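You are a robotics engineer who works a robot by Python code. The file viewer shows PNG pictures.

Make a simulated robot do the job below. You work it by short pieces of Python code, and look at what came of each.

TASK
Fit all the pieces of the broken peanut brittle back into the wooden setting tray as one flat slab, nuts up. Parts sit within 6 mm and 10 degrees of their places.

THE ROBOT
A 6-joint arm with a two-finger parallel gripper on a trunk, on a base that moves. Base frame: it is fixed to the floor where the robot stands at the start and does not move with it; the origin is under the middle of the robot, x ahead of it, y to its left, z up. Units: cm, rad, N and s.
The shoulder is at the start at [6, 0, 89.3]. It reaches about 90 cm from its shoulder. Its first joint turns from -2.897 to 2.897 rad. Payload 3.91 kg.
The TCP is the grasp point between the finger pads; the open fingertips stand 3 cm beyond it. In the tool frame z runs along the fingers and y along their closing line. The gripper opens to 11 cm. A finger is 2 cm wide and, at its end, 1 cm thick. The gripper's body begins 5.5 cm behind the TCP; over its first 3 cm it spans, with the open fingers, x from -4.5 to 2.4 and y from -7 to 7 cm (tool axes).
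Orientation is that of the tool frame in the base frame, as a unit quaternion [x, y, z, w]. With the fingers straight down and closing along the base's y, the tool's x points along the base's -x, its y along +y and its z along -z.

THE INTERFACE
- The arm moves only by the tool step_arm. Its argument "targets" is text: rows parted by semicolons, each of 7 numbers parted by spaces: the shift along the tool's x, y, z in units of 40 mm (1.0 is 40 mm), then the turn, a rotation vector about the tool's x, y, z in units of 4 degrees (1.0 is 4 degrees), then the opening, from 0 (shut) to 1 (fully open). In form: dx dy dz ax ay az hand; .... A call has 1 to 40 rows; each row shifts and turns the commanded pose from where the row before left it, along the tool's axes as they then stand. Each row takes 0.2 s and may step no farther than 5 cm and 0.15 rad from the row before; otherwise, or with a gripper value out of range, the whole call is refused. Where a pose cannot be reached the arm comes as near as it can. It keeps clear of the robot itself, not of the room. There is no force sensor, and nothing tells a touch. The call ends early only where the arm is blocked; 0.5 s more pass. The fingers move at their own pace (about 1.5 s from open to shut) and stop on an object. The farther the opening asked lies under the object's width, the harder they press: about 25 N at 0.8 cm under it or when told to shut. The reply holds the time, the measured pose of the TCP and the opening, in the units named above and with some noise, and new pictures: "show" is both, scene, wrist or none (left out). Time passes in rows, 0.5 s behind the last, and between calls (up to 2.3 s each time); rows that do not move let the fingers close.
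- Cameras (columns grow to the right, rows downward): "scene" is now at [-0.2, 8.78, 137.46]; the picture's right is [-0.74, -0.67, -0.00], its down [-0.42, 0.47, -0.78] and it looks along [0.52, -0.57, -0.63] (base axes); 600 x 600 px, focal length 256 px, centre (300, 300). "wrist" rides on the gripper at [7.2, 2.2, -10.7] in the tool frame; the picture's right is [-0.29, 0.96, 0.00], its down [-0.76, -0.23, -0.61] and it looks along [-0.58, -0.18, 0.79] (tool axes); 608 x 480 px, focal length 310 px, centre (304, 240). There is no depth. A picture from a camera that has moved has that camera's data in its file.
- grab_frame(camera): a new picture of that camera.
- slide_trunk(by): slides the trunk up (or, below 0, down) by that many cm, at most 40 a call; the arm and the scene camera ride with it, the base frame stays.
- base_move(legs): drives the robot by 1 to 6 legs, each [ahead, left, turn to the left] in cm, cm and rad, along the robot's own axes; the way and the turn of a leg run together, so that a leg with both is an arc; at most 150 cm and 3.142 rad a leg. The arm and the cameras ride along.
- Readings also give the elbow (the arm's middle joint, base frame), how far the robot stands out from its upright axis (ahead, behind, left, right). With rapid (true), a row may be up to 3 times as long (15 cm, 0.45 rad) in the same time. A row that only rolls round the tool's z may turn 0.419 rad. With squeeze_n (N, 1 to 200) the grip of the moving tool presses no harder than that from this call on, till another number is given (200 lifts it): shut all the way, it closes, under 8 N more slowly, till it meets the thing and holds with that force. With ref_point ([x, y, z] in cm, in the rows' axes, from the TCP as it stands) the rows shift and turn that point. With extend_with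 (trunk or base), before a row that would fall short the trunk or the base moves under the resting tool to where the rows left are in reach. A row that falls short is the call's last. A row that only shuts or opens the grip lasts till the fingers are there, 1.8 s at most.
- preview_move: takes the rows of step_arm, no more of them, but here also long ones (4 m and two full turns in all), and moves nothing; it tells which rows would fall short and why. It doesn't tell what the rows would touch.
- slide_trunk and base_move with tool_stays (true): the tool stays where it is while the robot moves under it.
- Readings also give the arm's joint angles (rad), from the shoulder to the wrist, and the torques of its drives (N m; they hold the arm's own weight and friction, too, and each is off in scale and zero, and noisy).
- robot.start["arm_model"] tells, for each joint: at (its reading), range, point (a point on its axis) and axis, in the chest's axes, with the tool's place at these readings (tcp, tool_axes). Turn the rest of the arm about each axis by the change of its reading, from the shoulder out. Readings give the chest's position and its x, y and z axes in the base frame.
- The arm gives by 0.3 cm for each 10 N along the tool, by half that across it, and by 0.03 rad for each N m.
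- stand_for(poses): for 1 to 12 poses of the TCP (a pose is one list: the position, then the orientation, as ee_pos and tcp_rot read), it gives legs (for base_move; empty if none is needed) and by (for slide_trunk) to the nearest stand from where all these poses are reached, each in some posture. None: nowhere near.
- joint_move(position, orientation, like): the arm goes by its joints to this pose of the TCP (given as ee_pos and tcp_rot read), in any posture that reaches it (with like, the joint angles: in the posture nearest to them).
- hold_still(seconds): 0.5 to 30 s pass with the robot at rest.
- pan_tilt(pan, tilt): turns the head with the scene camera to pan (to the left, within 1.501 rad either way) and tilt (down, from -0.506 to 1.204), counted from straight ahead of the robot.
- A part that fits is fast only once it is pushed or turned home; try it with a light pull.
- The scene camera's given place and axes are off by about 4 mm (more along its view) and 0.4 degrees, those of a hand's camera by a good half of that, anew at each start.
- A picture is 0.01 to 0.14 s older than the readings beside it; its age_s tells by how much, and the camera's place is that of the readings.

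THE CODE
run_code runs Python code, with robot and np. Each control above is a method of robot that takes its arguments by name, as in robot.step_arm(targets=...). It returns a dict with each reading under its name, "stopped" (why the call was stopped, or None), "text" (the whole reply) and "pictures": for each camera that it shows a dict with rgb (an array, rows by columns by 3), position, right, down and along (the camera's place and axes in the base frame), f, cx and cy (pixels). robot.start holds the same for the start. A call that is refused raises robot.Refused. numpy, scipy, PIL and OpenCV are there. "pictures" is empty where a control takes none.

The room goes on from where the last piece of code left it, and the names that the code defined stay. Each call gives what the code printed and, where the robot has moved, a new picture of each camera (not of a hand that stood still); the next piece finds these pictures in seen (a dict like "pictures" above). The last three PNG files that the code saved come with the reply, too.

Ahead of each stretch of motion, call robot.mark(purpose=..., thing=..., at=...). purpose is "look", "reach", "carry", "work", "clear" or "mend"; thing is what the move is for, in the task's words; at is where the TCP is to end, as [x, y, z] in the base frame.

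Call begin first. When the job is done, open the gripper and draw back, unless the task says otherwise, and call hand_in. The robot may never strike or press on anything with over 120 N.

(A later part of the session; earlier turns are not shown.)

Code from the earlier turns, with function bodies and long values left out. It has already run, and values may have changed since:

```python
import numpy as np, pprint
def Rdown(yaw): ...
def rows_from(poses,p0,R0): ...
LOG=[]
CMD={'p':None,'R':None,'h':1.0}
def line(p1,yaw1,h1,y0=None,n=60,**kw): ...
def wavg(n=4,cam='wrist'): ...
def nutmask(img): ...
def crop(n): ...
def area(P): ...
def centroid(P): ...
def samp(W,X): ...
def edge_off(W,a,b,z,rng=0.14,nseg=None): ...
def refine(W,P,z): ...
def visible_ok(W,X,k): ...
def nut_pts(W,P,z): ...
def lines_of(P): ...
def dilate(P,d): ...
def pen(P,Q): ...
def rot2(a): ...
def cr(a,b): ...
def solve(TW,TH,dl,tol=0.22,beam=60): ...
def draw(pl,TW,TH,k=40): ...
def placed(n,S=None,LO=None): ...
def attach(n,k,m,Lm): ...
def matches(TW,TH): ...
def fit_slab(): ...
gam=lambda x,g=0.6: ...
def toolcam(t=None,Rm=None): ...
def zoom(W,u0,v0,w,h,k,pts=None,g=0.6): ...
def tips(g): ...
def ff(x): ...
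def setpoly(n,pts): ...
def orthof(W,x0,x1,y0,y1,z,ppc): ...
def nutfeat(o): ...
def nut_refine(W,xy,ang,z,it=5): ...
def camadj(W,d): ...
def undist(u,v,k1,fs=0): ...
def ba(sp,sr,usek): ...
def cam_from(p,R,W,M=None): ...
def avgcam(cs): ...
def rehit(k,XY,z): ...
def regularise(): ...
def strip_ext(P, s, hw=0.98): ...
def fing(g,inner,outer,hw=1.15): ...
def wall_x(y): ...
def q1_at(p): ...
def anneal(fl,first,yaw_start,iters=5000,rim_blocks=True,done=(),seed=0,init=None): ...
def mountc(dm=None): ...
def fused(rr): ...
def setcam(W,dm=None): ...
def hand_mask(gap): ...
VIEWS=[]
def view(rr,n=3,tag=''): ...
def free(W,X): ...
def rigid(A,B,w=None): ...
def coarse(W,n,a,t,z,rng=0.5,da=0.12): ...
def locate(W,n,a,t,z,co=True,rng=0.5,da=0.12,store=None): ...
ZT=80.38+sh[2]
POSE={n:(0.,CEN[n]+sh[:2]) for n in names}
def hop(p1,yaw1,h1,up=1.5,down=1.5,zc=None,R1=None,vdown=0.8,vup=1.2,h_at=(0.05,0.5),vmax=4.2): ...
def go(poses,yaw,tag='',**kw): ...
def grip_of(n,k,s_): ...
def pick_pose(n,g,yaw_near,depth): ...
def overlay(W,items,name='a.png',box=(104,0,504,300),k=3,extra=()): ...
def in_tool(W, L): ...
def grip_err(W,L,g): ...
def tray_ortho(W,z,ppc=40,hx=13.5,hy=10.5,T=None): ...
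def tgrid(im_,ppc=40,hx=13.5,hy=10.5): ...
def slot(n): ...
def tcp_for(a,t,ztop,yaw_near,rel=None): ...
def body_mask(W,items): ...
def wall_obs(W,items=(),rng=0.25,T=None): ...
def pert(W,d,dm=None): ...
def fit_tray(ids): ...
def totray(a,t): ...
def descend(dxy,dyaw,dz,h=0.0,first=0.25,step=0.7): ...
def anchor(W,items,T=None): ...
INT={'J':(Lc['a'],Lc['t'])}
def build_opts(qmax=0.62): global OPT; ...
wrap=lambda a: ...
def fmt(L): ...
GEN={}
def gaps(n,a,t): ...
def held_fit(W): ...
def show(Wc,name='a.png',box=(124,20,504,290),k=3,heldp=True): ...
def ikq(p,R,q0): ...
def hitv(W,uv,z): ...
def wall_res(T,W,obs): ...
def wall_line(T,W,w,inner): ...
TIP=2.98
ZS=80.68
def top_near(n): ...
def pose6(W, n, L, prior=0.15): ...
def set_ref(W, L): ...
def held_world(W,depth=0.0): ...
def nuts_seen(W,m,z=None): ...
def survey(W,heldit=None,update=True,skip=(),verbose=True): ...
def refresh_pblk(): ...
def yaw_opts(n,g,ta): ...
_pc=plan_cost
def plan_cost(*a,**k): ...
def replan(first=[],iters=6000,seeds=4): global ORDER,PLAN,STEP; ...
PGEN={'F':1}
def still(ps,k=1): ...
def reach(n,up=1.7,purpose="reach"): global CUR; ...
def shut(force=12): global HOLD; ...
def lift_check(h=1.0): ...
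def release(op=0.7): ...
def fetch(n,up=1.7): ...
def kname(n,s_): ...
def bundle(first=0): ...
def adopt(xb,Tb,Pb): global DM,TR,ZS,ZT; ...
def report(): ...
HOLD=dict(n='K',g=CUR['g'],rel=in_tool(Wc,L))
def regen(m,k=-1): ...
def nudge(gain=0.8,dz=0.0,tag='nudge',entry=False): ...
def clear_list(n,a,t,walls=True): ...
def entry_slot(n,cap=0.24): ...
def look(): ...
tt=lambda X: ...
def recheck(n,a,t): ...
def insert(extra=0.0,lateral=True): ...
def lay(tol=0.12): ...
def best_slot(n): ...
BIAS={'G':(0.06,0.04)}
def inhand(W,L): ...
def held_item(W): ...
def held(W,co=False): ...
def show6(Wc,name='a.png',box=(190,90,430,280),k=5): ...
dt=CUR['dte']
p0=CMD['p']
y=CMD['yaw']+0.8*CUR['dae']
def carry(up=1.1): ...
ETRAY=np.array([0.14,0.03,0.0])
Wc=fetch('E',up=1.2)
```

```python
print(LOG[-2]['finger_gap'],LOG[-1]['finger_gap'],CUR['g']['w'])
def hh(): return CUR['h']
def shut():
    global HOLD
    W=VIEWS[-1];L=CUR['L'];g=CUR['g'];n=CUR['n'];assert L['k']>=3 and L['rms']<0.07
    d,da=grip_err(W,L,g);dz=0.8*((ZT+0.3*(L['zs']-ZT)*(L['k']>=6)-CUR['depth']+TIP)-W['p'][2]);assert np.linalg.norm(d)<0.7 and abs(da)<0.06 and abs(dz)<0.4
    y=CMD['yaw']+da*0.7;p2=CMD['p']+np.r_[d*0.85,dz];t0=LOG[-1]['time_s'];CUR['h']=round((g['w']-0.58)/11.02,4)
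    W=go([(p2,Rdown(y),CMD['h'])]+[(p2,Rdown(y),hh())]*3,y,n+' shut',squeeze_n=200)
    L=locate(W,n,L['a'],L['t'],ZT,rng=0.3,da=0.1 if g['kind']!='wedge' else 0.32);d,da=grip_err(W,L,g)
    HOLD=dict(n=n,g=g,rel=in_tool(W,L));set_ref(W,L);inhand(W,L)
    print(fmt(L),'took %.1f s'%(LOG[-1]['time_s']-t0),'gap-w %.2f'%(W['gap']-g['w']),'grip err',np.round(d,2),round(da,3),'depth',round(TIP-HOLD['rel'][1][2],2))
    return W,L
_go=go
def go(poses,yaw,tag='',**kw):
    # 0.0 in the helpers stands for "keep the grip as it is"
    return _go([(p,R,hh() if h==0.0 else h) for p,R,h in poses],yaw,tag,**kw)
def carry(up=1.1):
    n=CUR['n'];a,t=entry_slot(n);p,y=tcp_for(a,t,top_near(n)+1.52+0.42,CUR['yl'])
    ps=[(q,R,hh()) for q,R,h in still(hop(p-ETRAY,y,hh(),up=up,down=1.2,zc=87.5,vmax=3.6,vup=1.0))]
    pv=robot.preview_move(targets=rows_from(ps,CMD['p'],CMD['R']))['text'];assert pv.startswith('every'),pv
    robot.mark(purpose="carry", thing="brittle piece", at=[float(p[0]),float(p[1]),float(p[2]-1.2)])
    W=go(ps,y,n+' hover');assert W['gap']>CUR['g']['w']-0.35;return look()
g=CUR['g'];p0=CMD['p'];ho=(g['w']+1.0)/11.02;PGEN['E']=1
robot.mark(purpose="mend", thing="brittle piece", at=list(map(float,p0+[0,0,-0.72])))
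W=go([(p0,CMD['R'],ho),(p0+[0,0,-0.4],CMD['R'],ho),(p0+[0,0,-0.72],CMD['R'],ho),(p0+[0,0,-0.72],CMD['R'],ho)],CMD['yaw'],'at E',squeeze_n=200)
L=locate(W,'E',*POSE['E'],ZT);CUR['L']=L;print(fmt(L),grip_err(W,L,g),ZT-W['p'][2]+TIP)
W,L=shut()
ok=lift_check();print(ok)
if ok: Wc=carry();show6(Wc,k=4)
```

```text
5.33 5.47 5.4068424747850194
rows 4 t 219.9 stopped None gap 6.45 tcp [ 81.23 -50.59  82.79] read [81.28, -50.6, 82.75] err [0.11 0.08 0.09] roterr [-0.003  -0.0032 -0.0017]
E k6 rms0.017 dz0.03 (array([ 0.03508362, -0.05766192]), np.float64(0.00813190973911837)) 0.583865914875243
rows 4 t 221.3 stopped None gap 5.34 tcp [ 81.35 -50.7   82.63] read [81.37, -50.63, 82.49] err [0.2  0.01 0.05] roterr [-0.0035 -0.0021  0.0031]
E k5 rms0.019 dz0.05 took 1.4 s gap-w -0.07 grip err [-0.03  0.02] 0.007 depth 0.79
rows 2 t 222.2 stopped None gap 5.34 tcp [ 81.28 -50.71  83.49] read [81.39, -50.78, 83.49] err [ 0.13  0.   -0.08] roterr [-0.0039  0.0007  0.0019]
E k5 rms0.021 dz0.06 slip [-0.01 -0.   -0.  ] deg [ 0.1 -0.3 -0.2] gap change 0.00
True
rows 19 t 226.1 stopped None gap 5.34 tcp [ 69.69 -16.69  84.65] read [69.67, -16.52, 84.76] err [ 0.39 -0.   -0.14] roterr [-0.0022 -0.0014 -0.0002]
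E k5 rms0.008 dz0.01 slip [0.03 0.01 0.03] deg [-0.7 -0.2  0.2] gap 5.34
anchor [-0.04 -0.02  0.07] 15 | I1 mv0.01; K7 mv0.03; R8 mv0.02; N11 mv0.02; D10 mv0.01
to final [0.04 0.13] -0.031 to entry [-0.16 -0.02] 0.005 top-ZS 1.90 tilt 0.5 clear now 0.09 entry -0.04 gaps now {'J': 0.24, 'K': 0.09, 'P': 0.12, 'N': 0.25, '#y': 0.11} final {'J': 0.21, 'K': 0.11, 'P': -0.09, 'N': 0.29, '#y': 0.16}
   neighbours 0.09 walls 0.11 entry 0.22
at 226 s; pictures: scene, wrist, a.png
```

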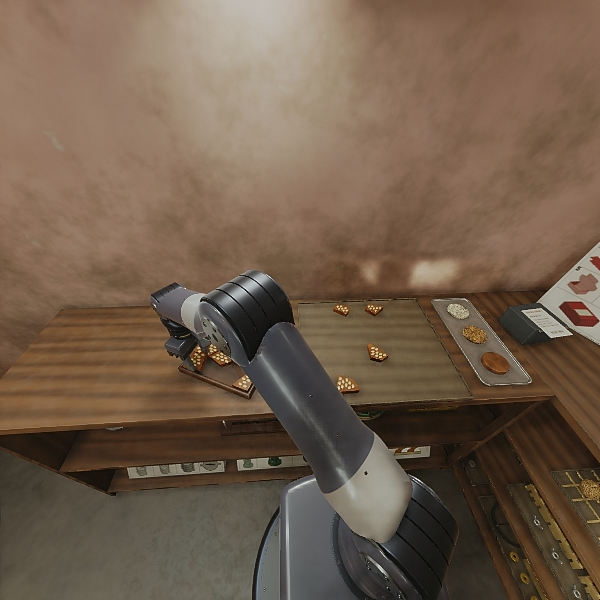

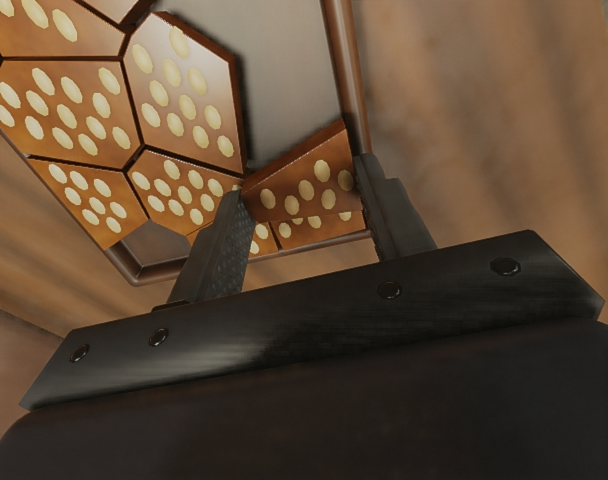

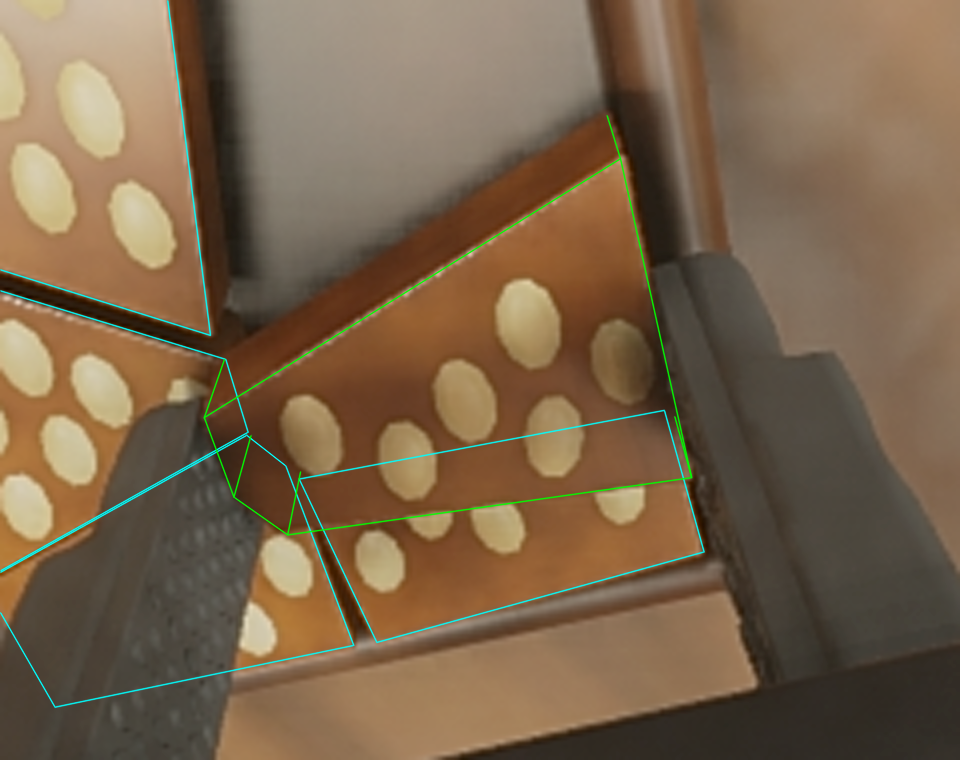

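```python
BIAS['E']=(-0.07,0);Wc=look();GEN['P']=1
lay()
report()
```

```text
E k5 rms0.009 dz0.03 slip [0.03 0.01 0.03] deg [-0.7 -0.2  0.2] gap 5.34
anchor [-0.04 -0.02  0.07] 15 | I1 mv0.01; K7 mv0.02; R8 mv0.02; N11 mv0.01; D10 mv0.01
to final [0.06 0.19] -0.03 to entry [-0.15 -0.  ] 0.012 top-ZS 1.90 tilt 0.5 clear now 0.09 entry -0.05 gaps now {'J': 0.23, 'K': 0.09, 'P': 0.12, 'N': 0.25, '#y': 0.12} final {'J': 0.17, 'K': 0.13, 'P': -0.15, 'N': 0.36, '#y': 0.16}
   neighbours 0.09 walls 0.11 entry 0.22
rows 6 t 227.8 stopped None gap 5.34 tcp [ 69.57 -16.46  83.8 ] read [69.69, -16.51, 83.71] err [0.19 0.05 0.01] roterr [0.0037 0.0011 0.0016]
aim top-ZS 0.90 torques [-19.21, -7.59] [-18.35, -7.38]
E k5 rms0.010 dz0.03 slip [0.03 0.01 0.02] deg [-0.7 -0.1  0.2] gap 5.34
anchor [0.03 0.   0.06] 15 | I1 mv0.01; K7 mv0.02; P2 mv0.06; R8 mv0.02; N11 mv0.02; D9 mv0.01
to final [0.05 0.02] -0.003 to entry [-0.15 -0.15] 0.036 top-ZS 0.95 tilt 0.8 clear now -0.07 entry -0.04 gaps now {'J': 0.23, 'K': 0.16, 'P': -0.07, 'N': 0.34, '#y': 0.11} final {'J': 0.17, 'K': 0.12, 'P': -0.12, 'N': 0.36, '#y': 0.16}
   neighbours -0.07 walls 0.11 entry 0.22
rows 2 t 228.5 stopped None gap 6.02 tcp [ 69.52 -16.46  83.81] read [69.64, -16.51, 83.72] err [0.14 0.05 0.02] roterr [0.0025 0.0018 0.0016]
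anchor [0.02 0.02 0.06] 14 | J1 mv0.04; I1 mv0.01; K7 mv0.01; P4 mv0.04; R8 mv0.02; N11 mv0.01; D9 mv0.01; E6 mv0.06
E k6 rms0.013 dz-0.06 off slot [-0.01 -0.03] deg 0.9 gaps {'J': 0.27, 'K': 0.21, 'P': 0.04, 'N': 0.37, '#y': 0.03} | tilt about tool x,y deg [-0.6 -1.4] +-[1.6 1.5] dz -0.06 rms px 0.14
J off [-0.03  0.1 ] deg -0.6 {'K': 0.04, 'P': 0.13, 'E': 0.27, '#x': 0.03}
I off [-0.07  0.04] deg -0.3 {'F': 0.21, 'M': 0.36, 'Q': 0.24, 'G': 0.18, 'N': 0.18, 'D': 0.11}
A off [0.09 0.06] deg 0.4 {'H': 0.07, '#x': -0.01, '#y': 0.13}
F off [-0.02  0.06] deg -0.4 {'I': 0.21, 'M': 0.13, 'Q': 0.15, 'G': 0.35, 'D': 0.19, '#y': 0.01}
K off [-0.15  0.02] deg -0.4 {'J': 0.04, 'R': 0.19, 'N': 0.26, 'D': 0.26, 'E': 0.21}
P off [0.04 0.04] deg 3.5 {'J': 0.13, 'E': 0.04, '#x': -0.02, '#y': 0.05}
M off [-0.07  0.07] deg -0.5 {'I': 0.36, 'F': 0.13, 'H': 0.4, 'Q': 0.17, '#x': 0.13, '#y': 0.01}
H off [ 0.05 -0.04] deg -0.0 {'A': 0.07, 'M': 0.4, 'Q': 0.12, 'G': 0.22, '#x': 0.04}
R off [-0.05  0.03] deg -0.0 {'K': 0.19, 'D': 0.2, '#y': 0.05}
Q off [ 0.05 -0.03] deg -1.4 {'I': 0.24, 'F': 0.15, 'M': 0.17, 'H': 0.12, 'G': 0.02, '#x': 0.15}
G off [0.15 0.17] deg 0.2 {'I': 0.18, 'F': 0.35, 'H': 0.22, 'Q': 0.02, 'N': 0.42}
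N off [-0.04 -0.01] deg -0.7 {'I': 0.18, 'K': 0.26, 'G': 0.42, 'D': 0.16, 'E': 0.37}
D off [-0.02 -0.02] deg -0.7 {'I': 0.11, 'F': 0.19, 'K': 0.26, 'R': 0.2, 'N': 0.16, '#y': 0.1}
E off [-0.01 -0.03] deg 0.9 {'J': 0.27, 'K': 0.21, 'P': 0.04, 'N': 0.37, '#y': 0.03}
at 229 s; pictures: scene, wrist, a.png
```

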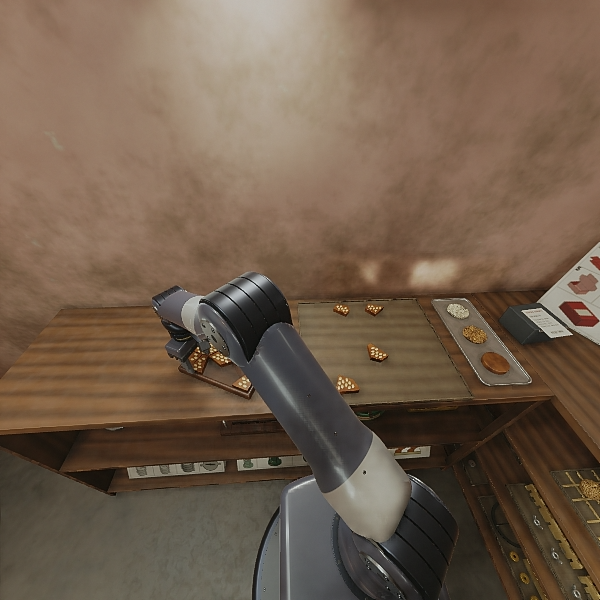

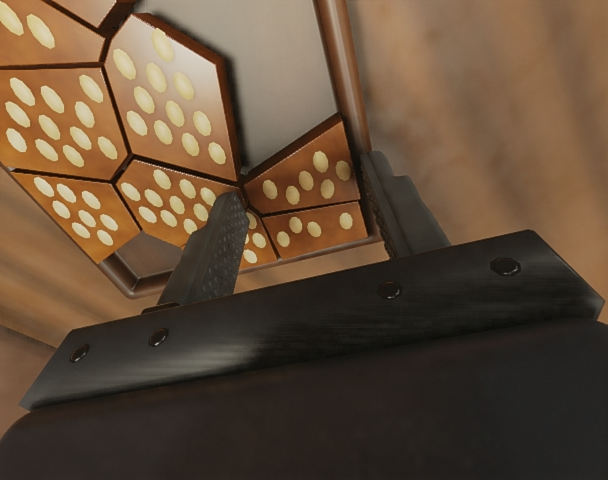

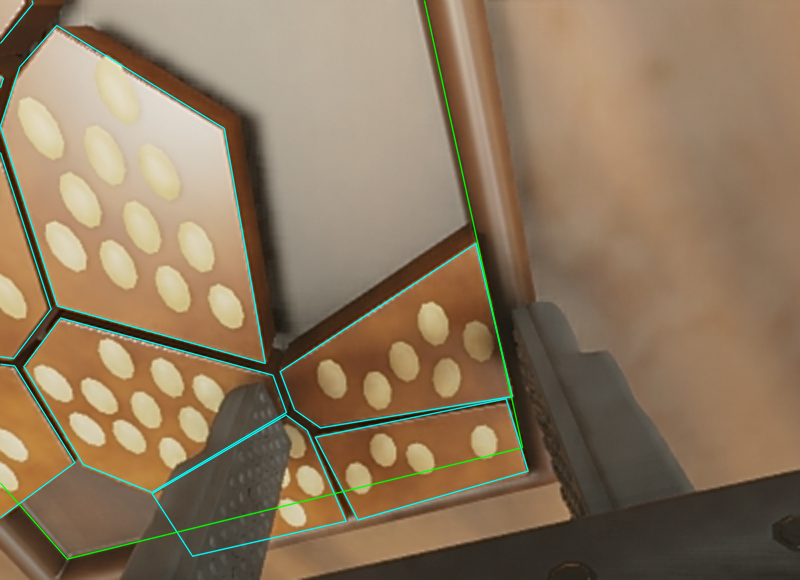

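```python
import itertools
refresh_pblk();build_opts(0.62)
res=sorted((plan_cost(list(p)+['O'],0,CMD['yaw'],done=tuple(INT)),p) for p in itertools.permutations('BCL'));print(res)
ORDER=list(res[0][1])+['O'];PLAN=_pc(ORDER,0,CMD['yaw'],done=tuple(INT),ret=True)[2];STEP={p[0]:p for p in PLAN}
for n,g,yp,yl,drop,clr in PLAN: print('  ',n,g['k'],g['kind'],'s',round(g['s'],1),'w',round(g['w'],1),'mar',round(g['mar'],2),round(np.degrees(yp)),round(np.degrees(yl)),drop,round(clr,1),''.join(sorted(g['blk'])))
BIAS.update(C=(-0.04,0),L=(0.03,0))
for n in POSE: print(n,gaps(n,*best_slot(n)),round(clear_list(n,*entry_slot(n),STEP[n][4]<2).min(),2),end='; ')
print()
# clearance of the hand from the back wall along the way in and out
def wall_clear(ps):
    pts=[(7.2,2.2,2.8),(2.4,6.8,0),(2.4,-6.8,0),(-2.4,6.8,0),(-2.4,-6.8,0),(-4.5,2.5,0),(-4.5,-2.5,0)]
    return min(wall_x((p+R@np.array([a,b,0]))[1])-(p+R@np.array([a,b,0]))[0]-r_ for p,R,h in ps for a,b,r_ in pts)
sv=dict(CMD)
for n,g,yp,yl,drop,clr in PLAN:
    pp,y=pick_pose(n,g,yp,0.76);c1=wall_clear(hop(pp,y,0.5,up=1.2,down=2.1,zc=88));CMD.update(p=pp,R=Rdown(y),yaw=y)
    p=np.r_[slot(n)[1],84];c2=wall_clear(hop(p,yl,0.5,up=2,down=1.2,zc=87.5));CMD.update(p=p,R=Rdown(yl),yaw=yl);print(n,round(c1,1),round(c2,1))
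CMD.update(sv)
```

```text
[(np.float64(4.6460976383903105), ('B', 'L', 'C')), (np.float64(4.75728345180462), ('C', 'B', 'L')), (np.float64(4.878071591947967), ('B', 'C', 'L')), (np.float64(4.908741859818777), ('L', 'C', 'B')), (np.float64(5.005673165661101), ('L', 'B', 'C')), (np.float64(5.006814868009551), ('C', 'L', 'B'))]
   B 4 flat s -0.8 w 5.1 mar 0.94 -33 -112 2 2.7 #J
   L 3 tip s -0.1 w 4.3 mar 0.88 -134 -4 2 18.1 AHO
   C 1 tip s -0.3 w 4.8 mar 0.87 -47 54 2 1.3 #EN
   O 4 tip s -0.3 w 6.3 mar 0.9 -14 68 2 32.9 #GN
B {'J': 0.01, 'K': -0.01, 'R': 0.1, '#x': 0.14, '#y': 0.13} 0.22; C {'K': 0.2, 'N': 0.08, 'E': 0.11, '#y': 0.15} 0.22; L {'A': 0.22, 'H': 0.1, 'G': 0.26, '#y': 0.16} 0.22; O {'G': 0.32, 'N': 0.13, '#y': 0.15} 0.23; 
B 2.5 2.5
L 9.9 18.1
C 1.2 1.2
O 23.0 24.6
at 229 s; pictures: none, as the robot has not moved
```

```python
n,g,yp,yl,drop,clr=STEP['B'];STEP['B']=('B',grip_of('B',4,-0.4),yp,yl,drop,clr)
Wc=fetch('B',up=1.2);show6(Wc,k=4)
```

```text
rows 21 t 232.8 stopped None gap 6.44 tcp [ 92.46 -61.03  82.52] read [92.5, -60.91, 82.56] err [ 0.2  -0.13  0.01] roterr [ 0.0027 -0.0032 -0.0012]
B k7 rms0.015 dz-0.11 off [0.03 0.07] grip err [-0.09  0.16] 0.002 depth 0.81
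rows 4 t 234.1 stopped None gap 5.04 tcp [ 92.33 -60.78  82.47] read [92.41, -60.85, 82.49] err [ 0.14 -0.02 -0.06] roterr [ 0.0024 -0.0003 -0.0015]
B k6 rms0.019 dz-0.18 took 1.3 s gap-w -0.11 grip err [-0.05  0.08] 0.008 depth 0.88
rows 2 t 234.8 stopped None gap 5.04 tcp [ 92.41 -60.81  83.57] read [92.33, -60.78, 83.65] err [ 0.22 -0.05  0.04] roterr [ 0.0019 -0.0016 -0.0019]
B k6 rms0.019 dz-0.19 slip [-0.  0.  0.] deg [-0.  0.  0.] gap change 0.00
rows 20 t 239.1 stopped None gap 5.04 tcp [ 80.25 -17.61  84.73] read [80.3, -17.65, 84.76] err [0.09 0.07 0.02] roterr [0.0033 0.0012 0.0008]
B k6 rms0.014 dz-0.11 slip [-0.02  0.01 -0.02] deg [-0.3 -0.9  0. ] gap 5.04
anchor [ 0.   -0.02 -0.01] 20 | J1 mv0.04; K2 mv0.01; P4 mv0.02; R3 mv0.01; E5 mv0.00
to final [-0.23 -0.08] 0.001 to entry [0.03 0.02] 0.001 top-ZS 1.99 tilt 0.8 clear now -0.06 entry -0.09 gaps now {'J': 0.2, 'K': 0.23, 'R': 0.2, '#x': -0.02, '#y': -0.05} final {'J': 0.01, 'K': -0.01, 'R': 0.11, '#x': 0.14, '#y': 0.13}
   neighbours 0.20 walls -0.06 entry 0.22
at 239 s; pictures: scene, wrist, a.png
```

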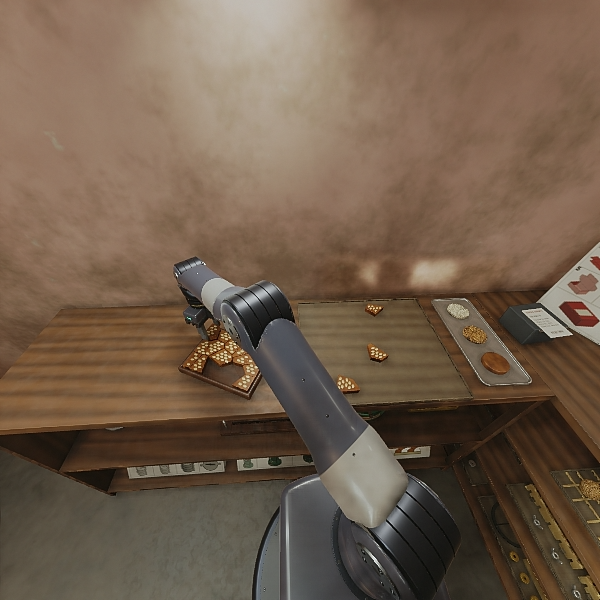

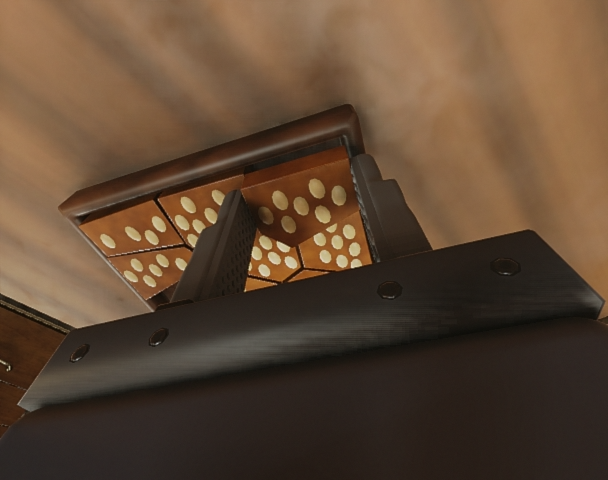

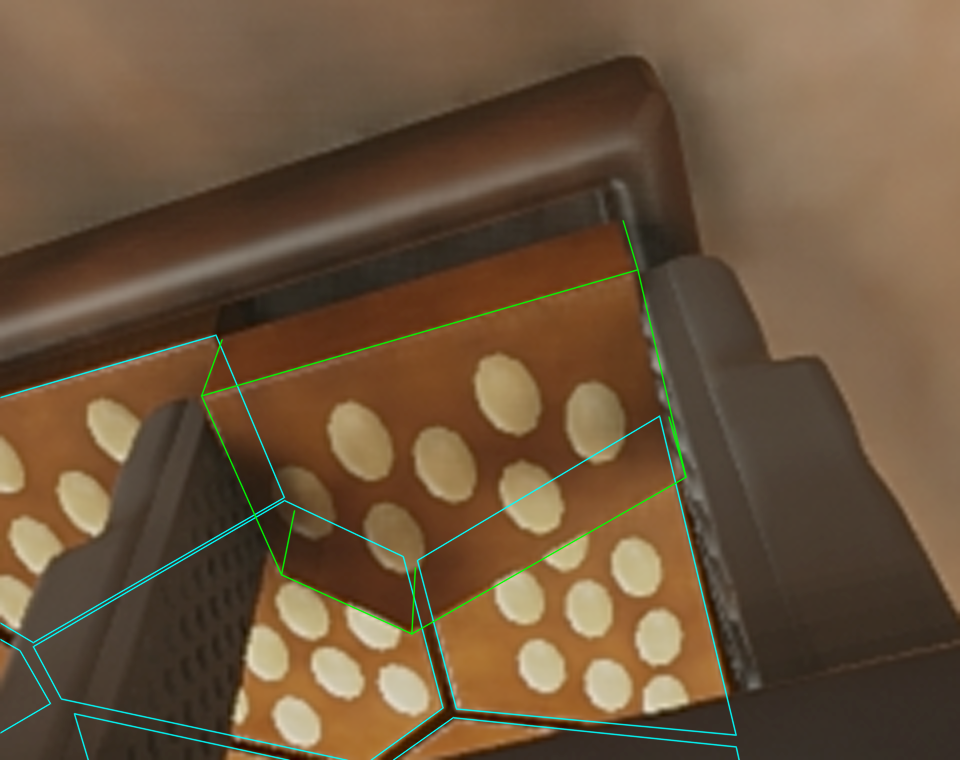

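```python
for m in 'JK': GEN[m]=GEN.get(m,0)+1
lay()
```

```text
rows 5 t 240.2 stopped None gap 5.04 tcp [ 80.17 -17.84  83.9 ] read [80.2, -17.8, 83.96] err [ 0.24 -0.08  0.16] roterr [ 0.0001 -0.0021 -0.0012]
aim top-ZS 1.03 torques [-21.53, -8.0] [-19.2, -7.55]
B k6 rms0.017 dz-0.14 slip [-0.02  0.01 -0.02] deg [-0.3 -0.8  0. ] gap 5.04
anchor [-0.   -0.03 -0.01] 16 | J2 mv0.03; K1 mv0.01; P4 mv0.02; R2 mv0.03; E5 mv0.01
to final [-0.15  0.12] 0.001 to entry [0.09 0.22] -0.006 top-ZS 1.18 tilt 0.9 clear now -0.05 entry -0.10 gaps now {'J': 0.21, 'K': 0.08, 'R': 0.01, '#x': 0.2, '#y': -0.04} final {'J': 0.03, 'K': -0.01, 'R': 0.12, '#x': 0.14, '#y': 0.14}
   neighbours 0.01 walls -0.05 entry 0.22
nudge [-0.11  0.09] 0.0 0.0
rows 2 t 240.7 stopped None gap 5.04 tcp [ 80.1  -17.7   83.65] read [80.05, -17.65, 83.74] err [ 0.27 -0.02 -0.09] roterr [ 0.0037  0.0016 -0.0005]
B k6 rms0.016 dz-0.14 slip [-0.02  0.01 -0.02] deg [-0.3 -0.8  0.1] gap 5.04
anchor [-0.02  0.    0.02] 16 | J1 mv0.05; K1 mv0.10; P4 mv0.02; R3 mv0.01; E4 mv0.02
to final [-0.   -0.07] 0.001 to entry [0.24 0.02] -0.0 top-ZS 0.97 tilt 0.7 clear now 0.01 entry -0.07 gaps now {'J': 0.01, 'K': 0.01, 'R': 0.19, '#x': 0.08, '#y': 0.15} final {'J': 0.03, 'K': -0.01, 'R': 0.12, '#x': 0.14, '#y': 0.14}
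   neighbours 0.01 walls 0.03 entry 0.22
STOP before release
at 241 s; pictures: scene, wrist, a.png
```

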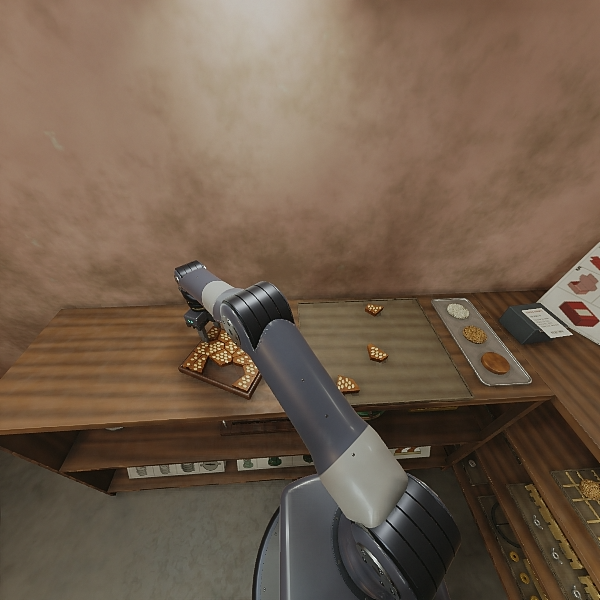

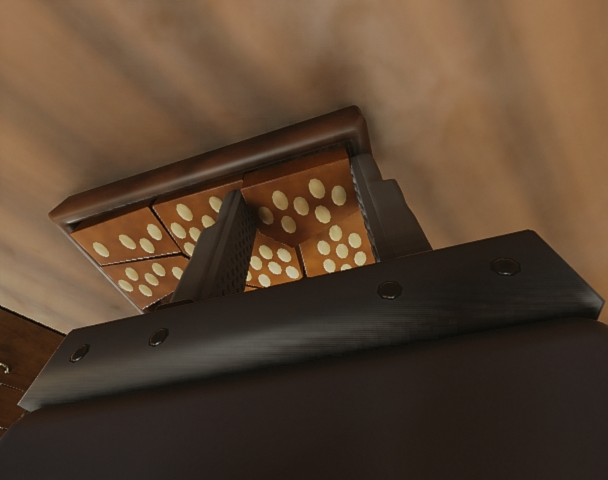

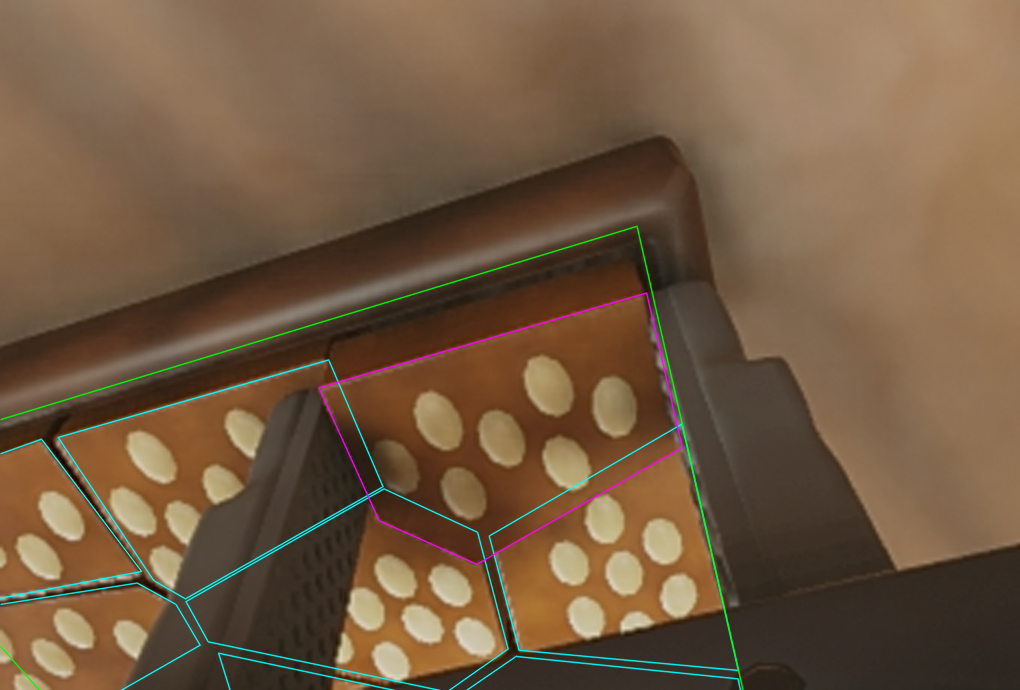

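```python
Wc=release();show(Wc,'b.png',k=3,box=(40,90,420,320),heldp=False)
assert abs(CUR['seat']['zs']-ZS)<0.3
Wc=fetch('L',up=1.2);show6(Wc,k=4)
```

```text
rows 2 t 241.5 stopped None gap 5.75 tcp [ 80.09 -17.72  83.67] read [80.04, -17.67, 83.76] err [ 0.26 -0.04 -0.08] roterr [ 0.0035  0.0024 -0.0005]
anchor [-0.03  0.02  0.02] 16 | K2 mv0.09; P4 mv0.02; R4 mv0.01; E2 mv0.01; B7 mv0.05
B k7 rms0.017 dz-0.13 off slot [ 0.04 -0.07] deg -0.6 gaps {'J': 0.02, 'K': 0.03, 'R': 0.12, '#x': 0.11, '#y': 0.14} | tilt about tool x,y deg [-1.2 -1.1] +-[1.3 1.1] dz -0.09 rms px 0.11
rows 21 t 245.8 stopped None gap 5.65 tcp [ 73.15 -69.31  82.83] read [73.24, -69.36, 82.69] err [-0.11 -0.27  0.32] roterr [ 0.0017  0.0007 -0.006 ]
L k9 rms0.010 dz0.00 off [-0.01 -0.07] grip err [0.15 0.24] 0.003 depth 0.59
rows 4 t 247.0 stopped None gap 4.25 tcp [ 73.24 -69.12  82.69] read [73.37, -69.07, 82.69] err [-0.15 -0.28  0.31] roterr [ 0.0017  0.0022 -0.0006]
L k8 rms0.017 dz0.12 took 1.2 s gap-w -0.08 grip err [-0.05 -0.02] 0.003 depth 0.66
rows 2 t 248.4 stopped None gap 4.25 tcp [ 73.46 -69.    83.52] read [73.52, -68.95, 83.51] err [ 0.07 -0.16  0.14] roterr [ 0.0015  0.0021 -0.0019]
L k8 rms0.017 dz0.12 slip [-0. -0.  0.] deg [-0. -0. -0.] gap change 0.00
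rows 22 t 253.3 stopped None gap 4.25 tcp [ 66.02 -28.26  84.93] read [66.06, -28.18, 84.94] err [0.24 0.01 0.01] roterr [-0.0031  0.0047 -0.0034]
L k8 rms0.037 dz0.25 slip [ 0.03  0.01 -0.03] deg [ 0.2 -0.7 -0.2] gap 4.25
anchor [ 0.02 -0.03  0.03] 37 | J1 mv0.05; A5 mv0.01; K1 mv0.06; P3 mv0.01; Q1 mv0.01; G1 mv0.01; N3 mv0.01; E6 mv0.02
to final [-0.04 -0.08] 0.004 to entry [-0.1   0.03] 0.002 top-ZS 2.02 tilt 0.6 clear now 0.16 entry 0.07 gaps now {'A': 0.3, 'H': 0.16, 'G': 0.23, '#y': 0.17} final {'A': 0.22, 'H': 0.1, 'G': 0.26, '#y': 0.16}
   neighbours 0.16 walls 0.17 entry 0.22
at 253 s; pictures: scene, wrist, b.png, a.png
```

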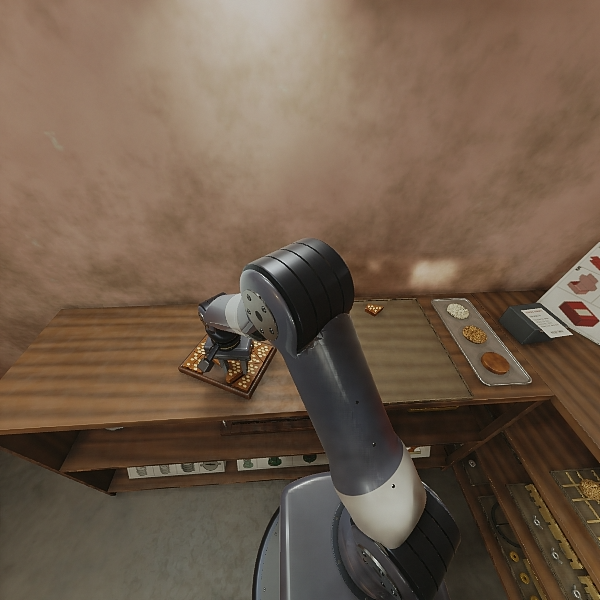

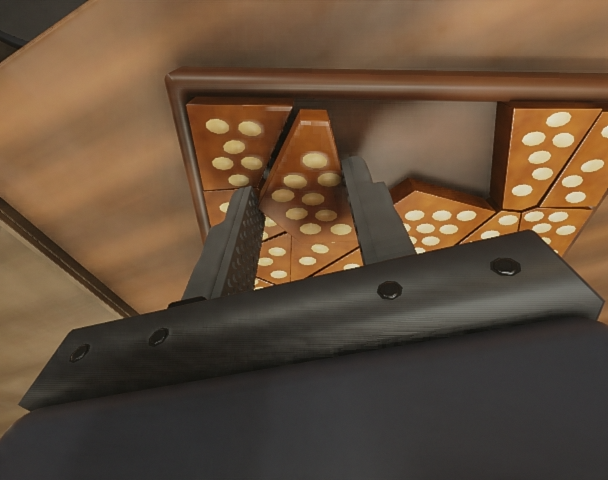

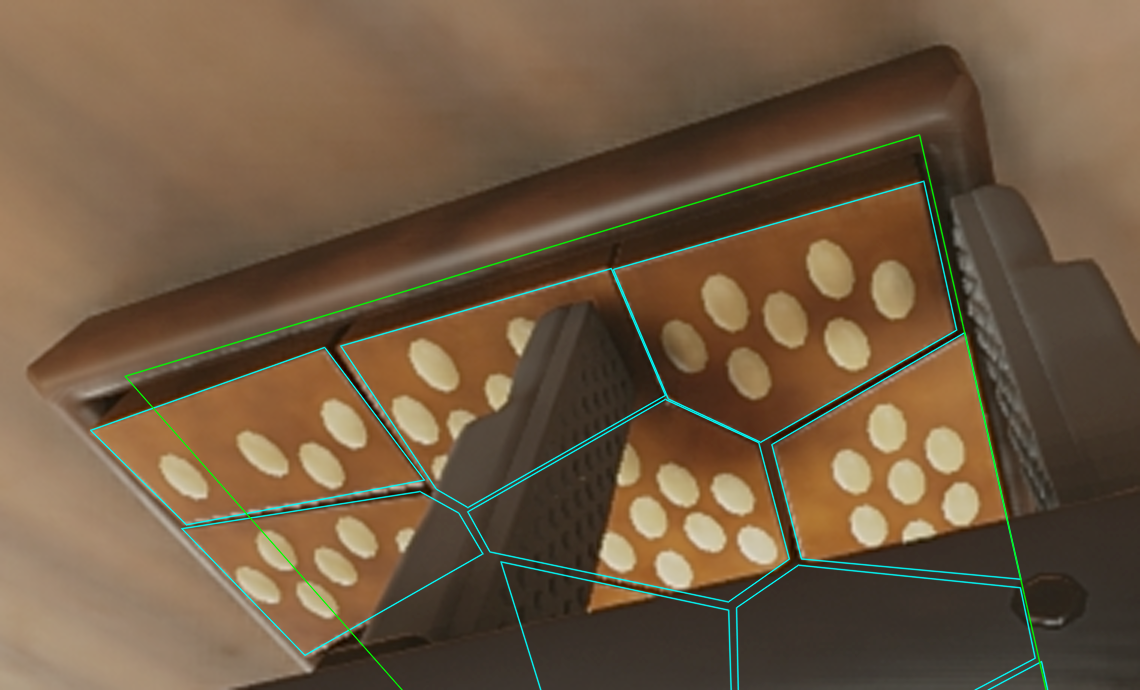

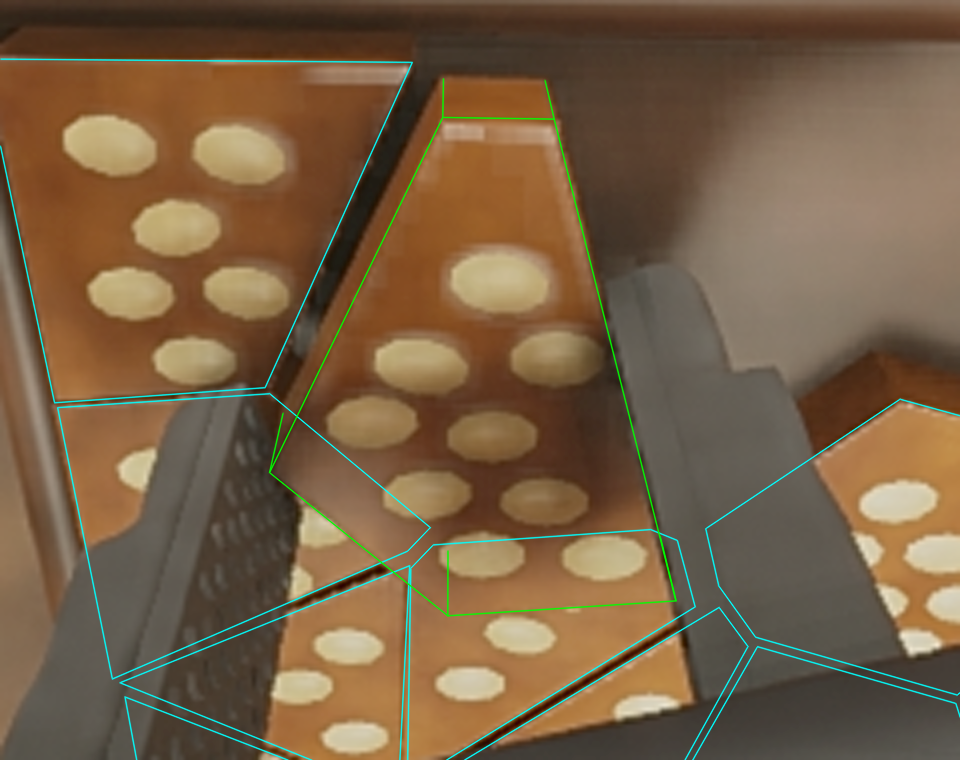

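```python
ok=lay()
print(ok)
```

```text
rows 6 t 254.7 stopped None gap 4.25 tcp [ 65.87 -28.37  83.77] read [65.89, -28.32, 83.64] err [ 0.13 -0.02  0.04] roterr [-0.004   0.003  -0.0077]
aim top-ZS 0.83 torques [-13.85, -6.71] [-14.91, -6.04]
L k8 rms0.033 dz0.22 slip [ 0.03  0.   -0.03] deg [ 0.2 -0.8 -0.2] gap 4.25
anchor [ 0.   -0.06  0.  ] 34 | A4 mv0.03; P1 mv0.01; Q1 mv0.01; G2 mv0.03; N1 mv0.01; E6 mv0.01
to final [0.13 0.06] 0.004 to entry [0.08 0.18] 0.002 top-ZS 0.76 tilt 0.7 clear now 0.06 entry 0.07 gaps now {'A': 0.09, 'H': 0.09, 'G': 0.36, '#y': 0.06} final {'A': 0.23, 'H': 0.1, 'G': 0.26, '#y': 0.16}
   neighbours 0.09 walls 0.06 entry 0.22
nudge [0.1  0.05] 0.0 0.0
rows 2 t 255.4 stopped None gap 4.25 tcp [ 65.89 -28.33  83.74] read [66.06, -28.37, 83.83] err [ 0.06 -0.03  0.01] roterr [-0.0035  0.0047 -0.007 ]
L k8 rms0.032 dz0.21 slip [ 0.03  0.   -0.03] deg [ 0.2 -0.7 -0.1] gap 4.25
anchor [-0.01 -0.02 -0.02] 34 | A5 mv0.02; P1 mv0.01; Q1 mv0.01; G1 mv0.04; N2 mv0.01; E6 mv0.00
to final [0.04 0.03] 0.003 to entry [-0.01  0.14] 0.002 top-ZS 0.82 tilt 0.6 clear now 0.09 entry 0.07 gaps now {'A': 0.18, 'H': 0.09, 'G': 0.29, '#y': 0.13} final {'A': 0.24, 'H': 0.1, 'G': 0.26, '#y': 0.16}
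   neighbours 0.09 walls 0.13 entry 0.22
rows 2 t 256.2 stopped None gap 4.93 tcp [ 65.97 -28.32  83.84] read [66.01, -28.36, 83.86] err [ 0.14 -0.02  0.11] roterr [-0.0043  0.0034  0.0021]
anchor [-0.08 -0.02 -0.05] 34 | A5 mv0.01; P2 mv0.01; Q1 mv0.01; G2 mv0.02; N1 mv0.01; E6 mv0.01; L9 mv0.08
L k9 rms0.034 dz0.21 off slot [ 0.13 -0.03] deg -0.4 gaps {'A': 0.11, 'H': 0.1, 'G': 0.36, '#y': 0.06} | tilt about tool x,y deg [ 1.5 -0. ] +-[0.9 0.7] dz 0.18 rms px 0.34
True
at 256 s; pictures: scene, wrist, a.png
```

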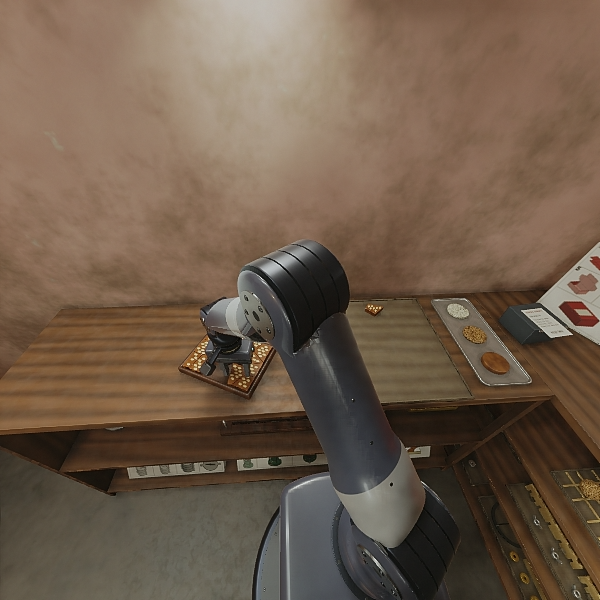

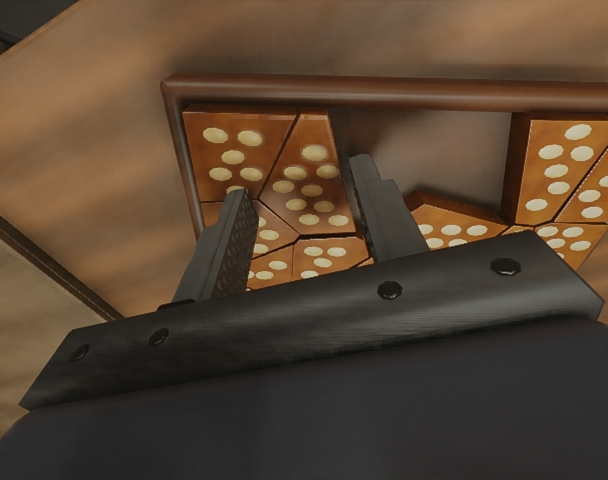

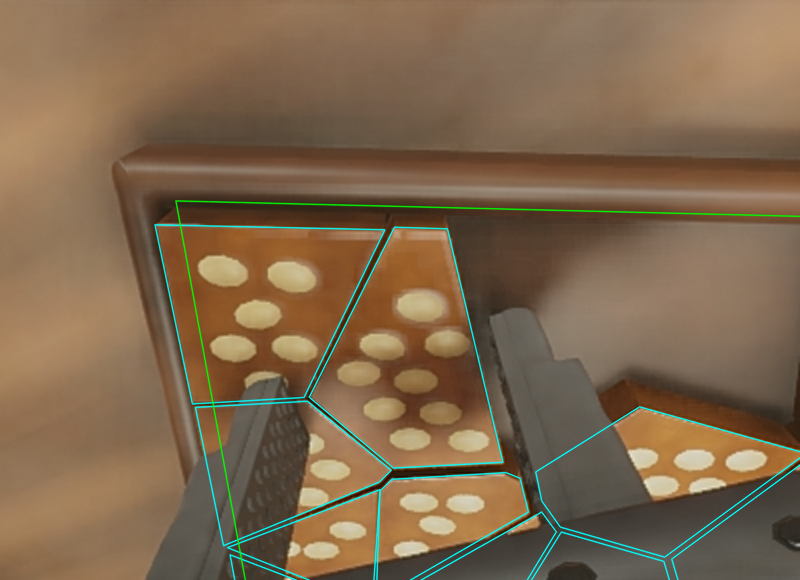

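```python
Wc=fetch('C',up=1.2)
show6(Wc,k=4)
```

```text
rows 21 t 261.3 stopped None gap 6.01 tcp [ 93.4  -72.6   82.69] read [93.4, -72.48, 82.69] err [0.15 0.01 0.18] roterr [ 0.0035  0.0023 -0.0001]
C k7 rms0.012 dz-0.03 off [0.05 0.07] grip err [0.   0.02] -0.002 depth 0.66
rows 4 t 262.4 stopped None gap 4.72 tcp [ 93.39 -72.59  82.71] read [93.38, -72.48, 82.7] err [0.14 0.   0.27] roterr [0.0025 0.0039 0.0013]
C k6 rms0.011 dz-0.06 took 1.1 s gap-w -0.09 grip err [0.03 0.02] -0.001 depth 0.65
rows 2 t 263.2 stopped None gap 4.72 tcp [ 93.35 -72.74  83.68] read [93.2, -72.57, 83.6] err [ 0.1  -0.14  0.24] roterr [0.0021 0.0043 0.0003]
C k7 rms0.010 dz-0.02 slip [-0.  0. -0.] deg [ 0.  -0.1 -0. ] gap change 0.00
rows 23 t 268.5 stopped None gap 4.72 tcp [ 68.03 -19.6   85.1 ] read [68.11, -19.52, 84.98] err [0.29 0.04 0.16] roterr [-0.0031  0.0021 -0.0045]
C k7 rms0.015 dz0.03 slip [-0.02  0.02 -0.02] deg [ 0.1 -1.6 -0.5] gap 4.72
anchor [-0.02 -0.    0.01] 12 | J1 mv0.07; I4 mv0.01; F4 mv0.04; P1 mv0.03; R3 mv0.02; Q2 mv0.03; G4 mv0.01 rms0.04 dz0.14; N5 mv0.01; D12 mv0.01; E2 mv0.02; L5 mv0.01
to final [ 0.04 -0.01] -0.003 to entry [-0.17 -0.08] -0.004 top-ZS 2.07 tilt 1.7 clear now 0.10 entry -0.03 gaps now {'K': 0.16, 'N': 0.12, 'E': 0.13, '#y': 0.1} final {'K': 0.14, 'N': 0.09, 'E': 0.14, '#y': 0.15}
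   neighbours 0.12 walls 0.10 entry 0.22
at 269 s; pictures: scene, wrist, a.png
```

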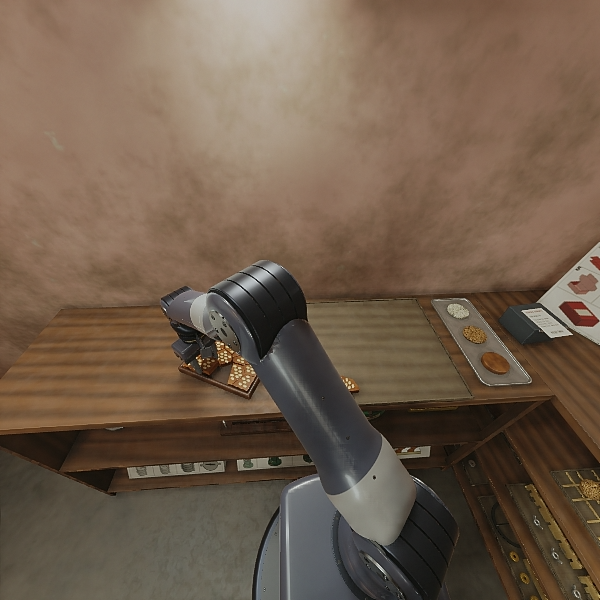

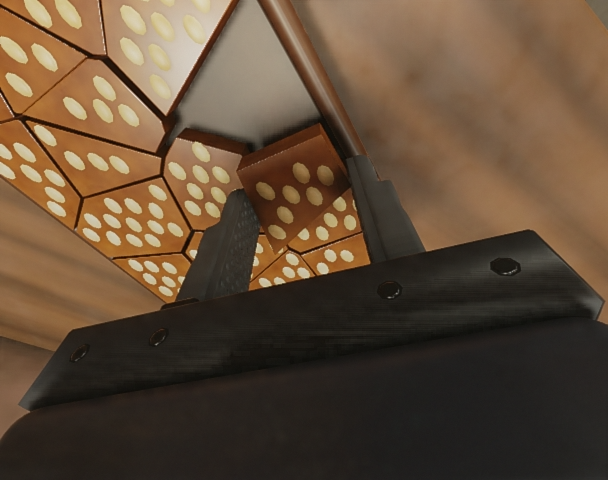

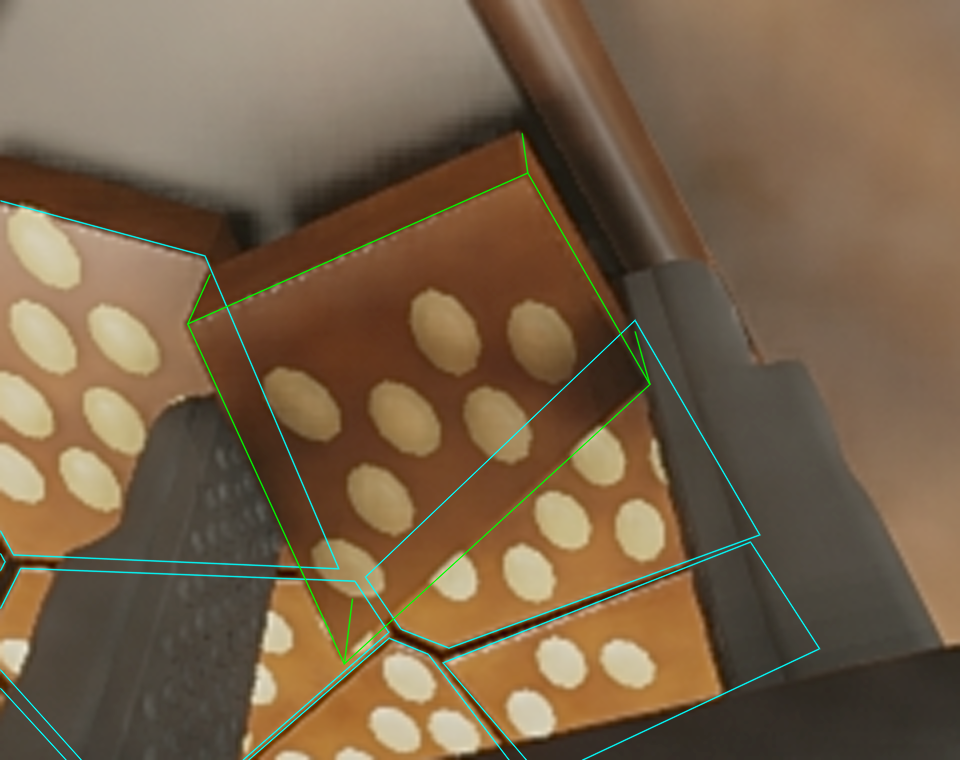

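```python
ok=lay()
print(ok)
```

```text
rows 6 t 270.0 stopped None gap 4.72 tcp [ 68.07 -19.59  83.99] read [68.0, -19.6, 83.78] err [0.28 0.06 0.32] roterr [-0.003   0.0011 -0.0017]
aim top-ZS 0.80 torques [-17.92, -6.83] [-17.27, -6.99]
C k7 rms0.013 dz0.03 slip [-0.01  0.02 -0.03] deg [ 0.1 -1.6 -0.5] gap 4.72
anchor [-0.05 -0.   -0.01] 10 | I4 mv0.00; F2 mv0.03; R2 mv0.00; Q1 mv0.01; G4 mv0.00 rms0.04 dz0.13; N5 mv0.01; D12 mv0.01; E4 mv0.02; L6 mv0.01
to final [0.11 0.03] -0.003 to entry [-0.09 -0.03] -0.004 top-ZS 0.90 tilt 1.7 clear now 0.05 entry -0.02 gaps now {'K': 0.24, 'N': 0.15, 'E': 0.19, '#y': 0.05} final {'K': 0.14, 'N': 0.09, 'E': 0.15, '#y': 0.15}
   neighbours 0.15 walls 0.05 entry 0.22
rows 2 t 270.8 stopped None gap 5.41 tcp [ 68.05 -19.68  83.81] read [68.05, -19.61, 83.79] err [ 0.26 -0.03  0.14] roterr [-0.0049  0.0008 -0.0007]
anchor [-0.01  0.03  0.07] 10 | I4 mv0.00; F2 mv0.02; K1 mv0.07; R2 mv0.00; Q1 mv0.01; G4 mv0.00 rms0.04 dz0.12; N4 mv0.00; D11 mv0.01; E5 mv0.00; L6 mv0.00; C7 mv0.08
C k7 rms0.009 dz0.04 off slot [-0.03  0.05] deg -0.7 gaps {'K': 0.2, 'N': 0.11, 'E': 0.15, '#y': 0.12} | tilt about tool x,y deg [ 0.  -0.5] +-[1.2 0.9] dz 0.01 rms px 0.10
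True
at 271 s; pictures: scene, wrist, a.png
```

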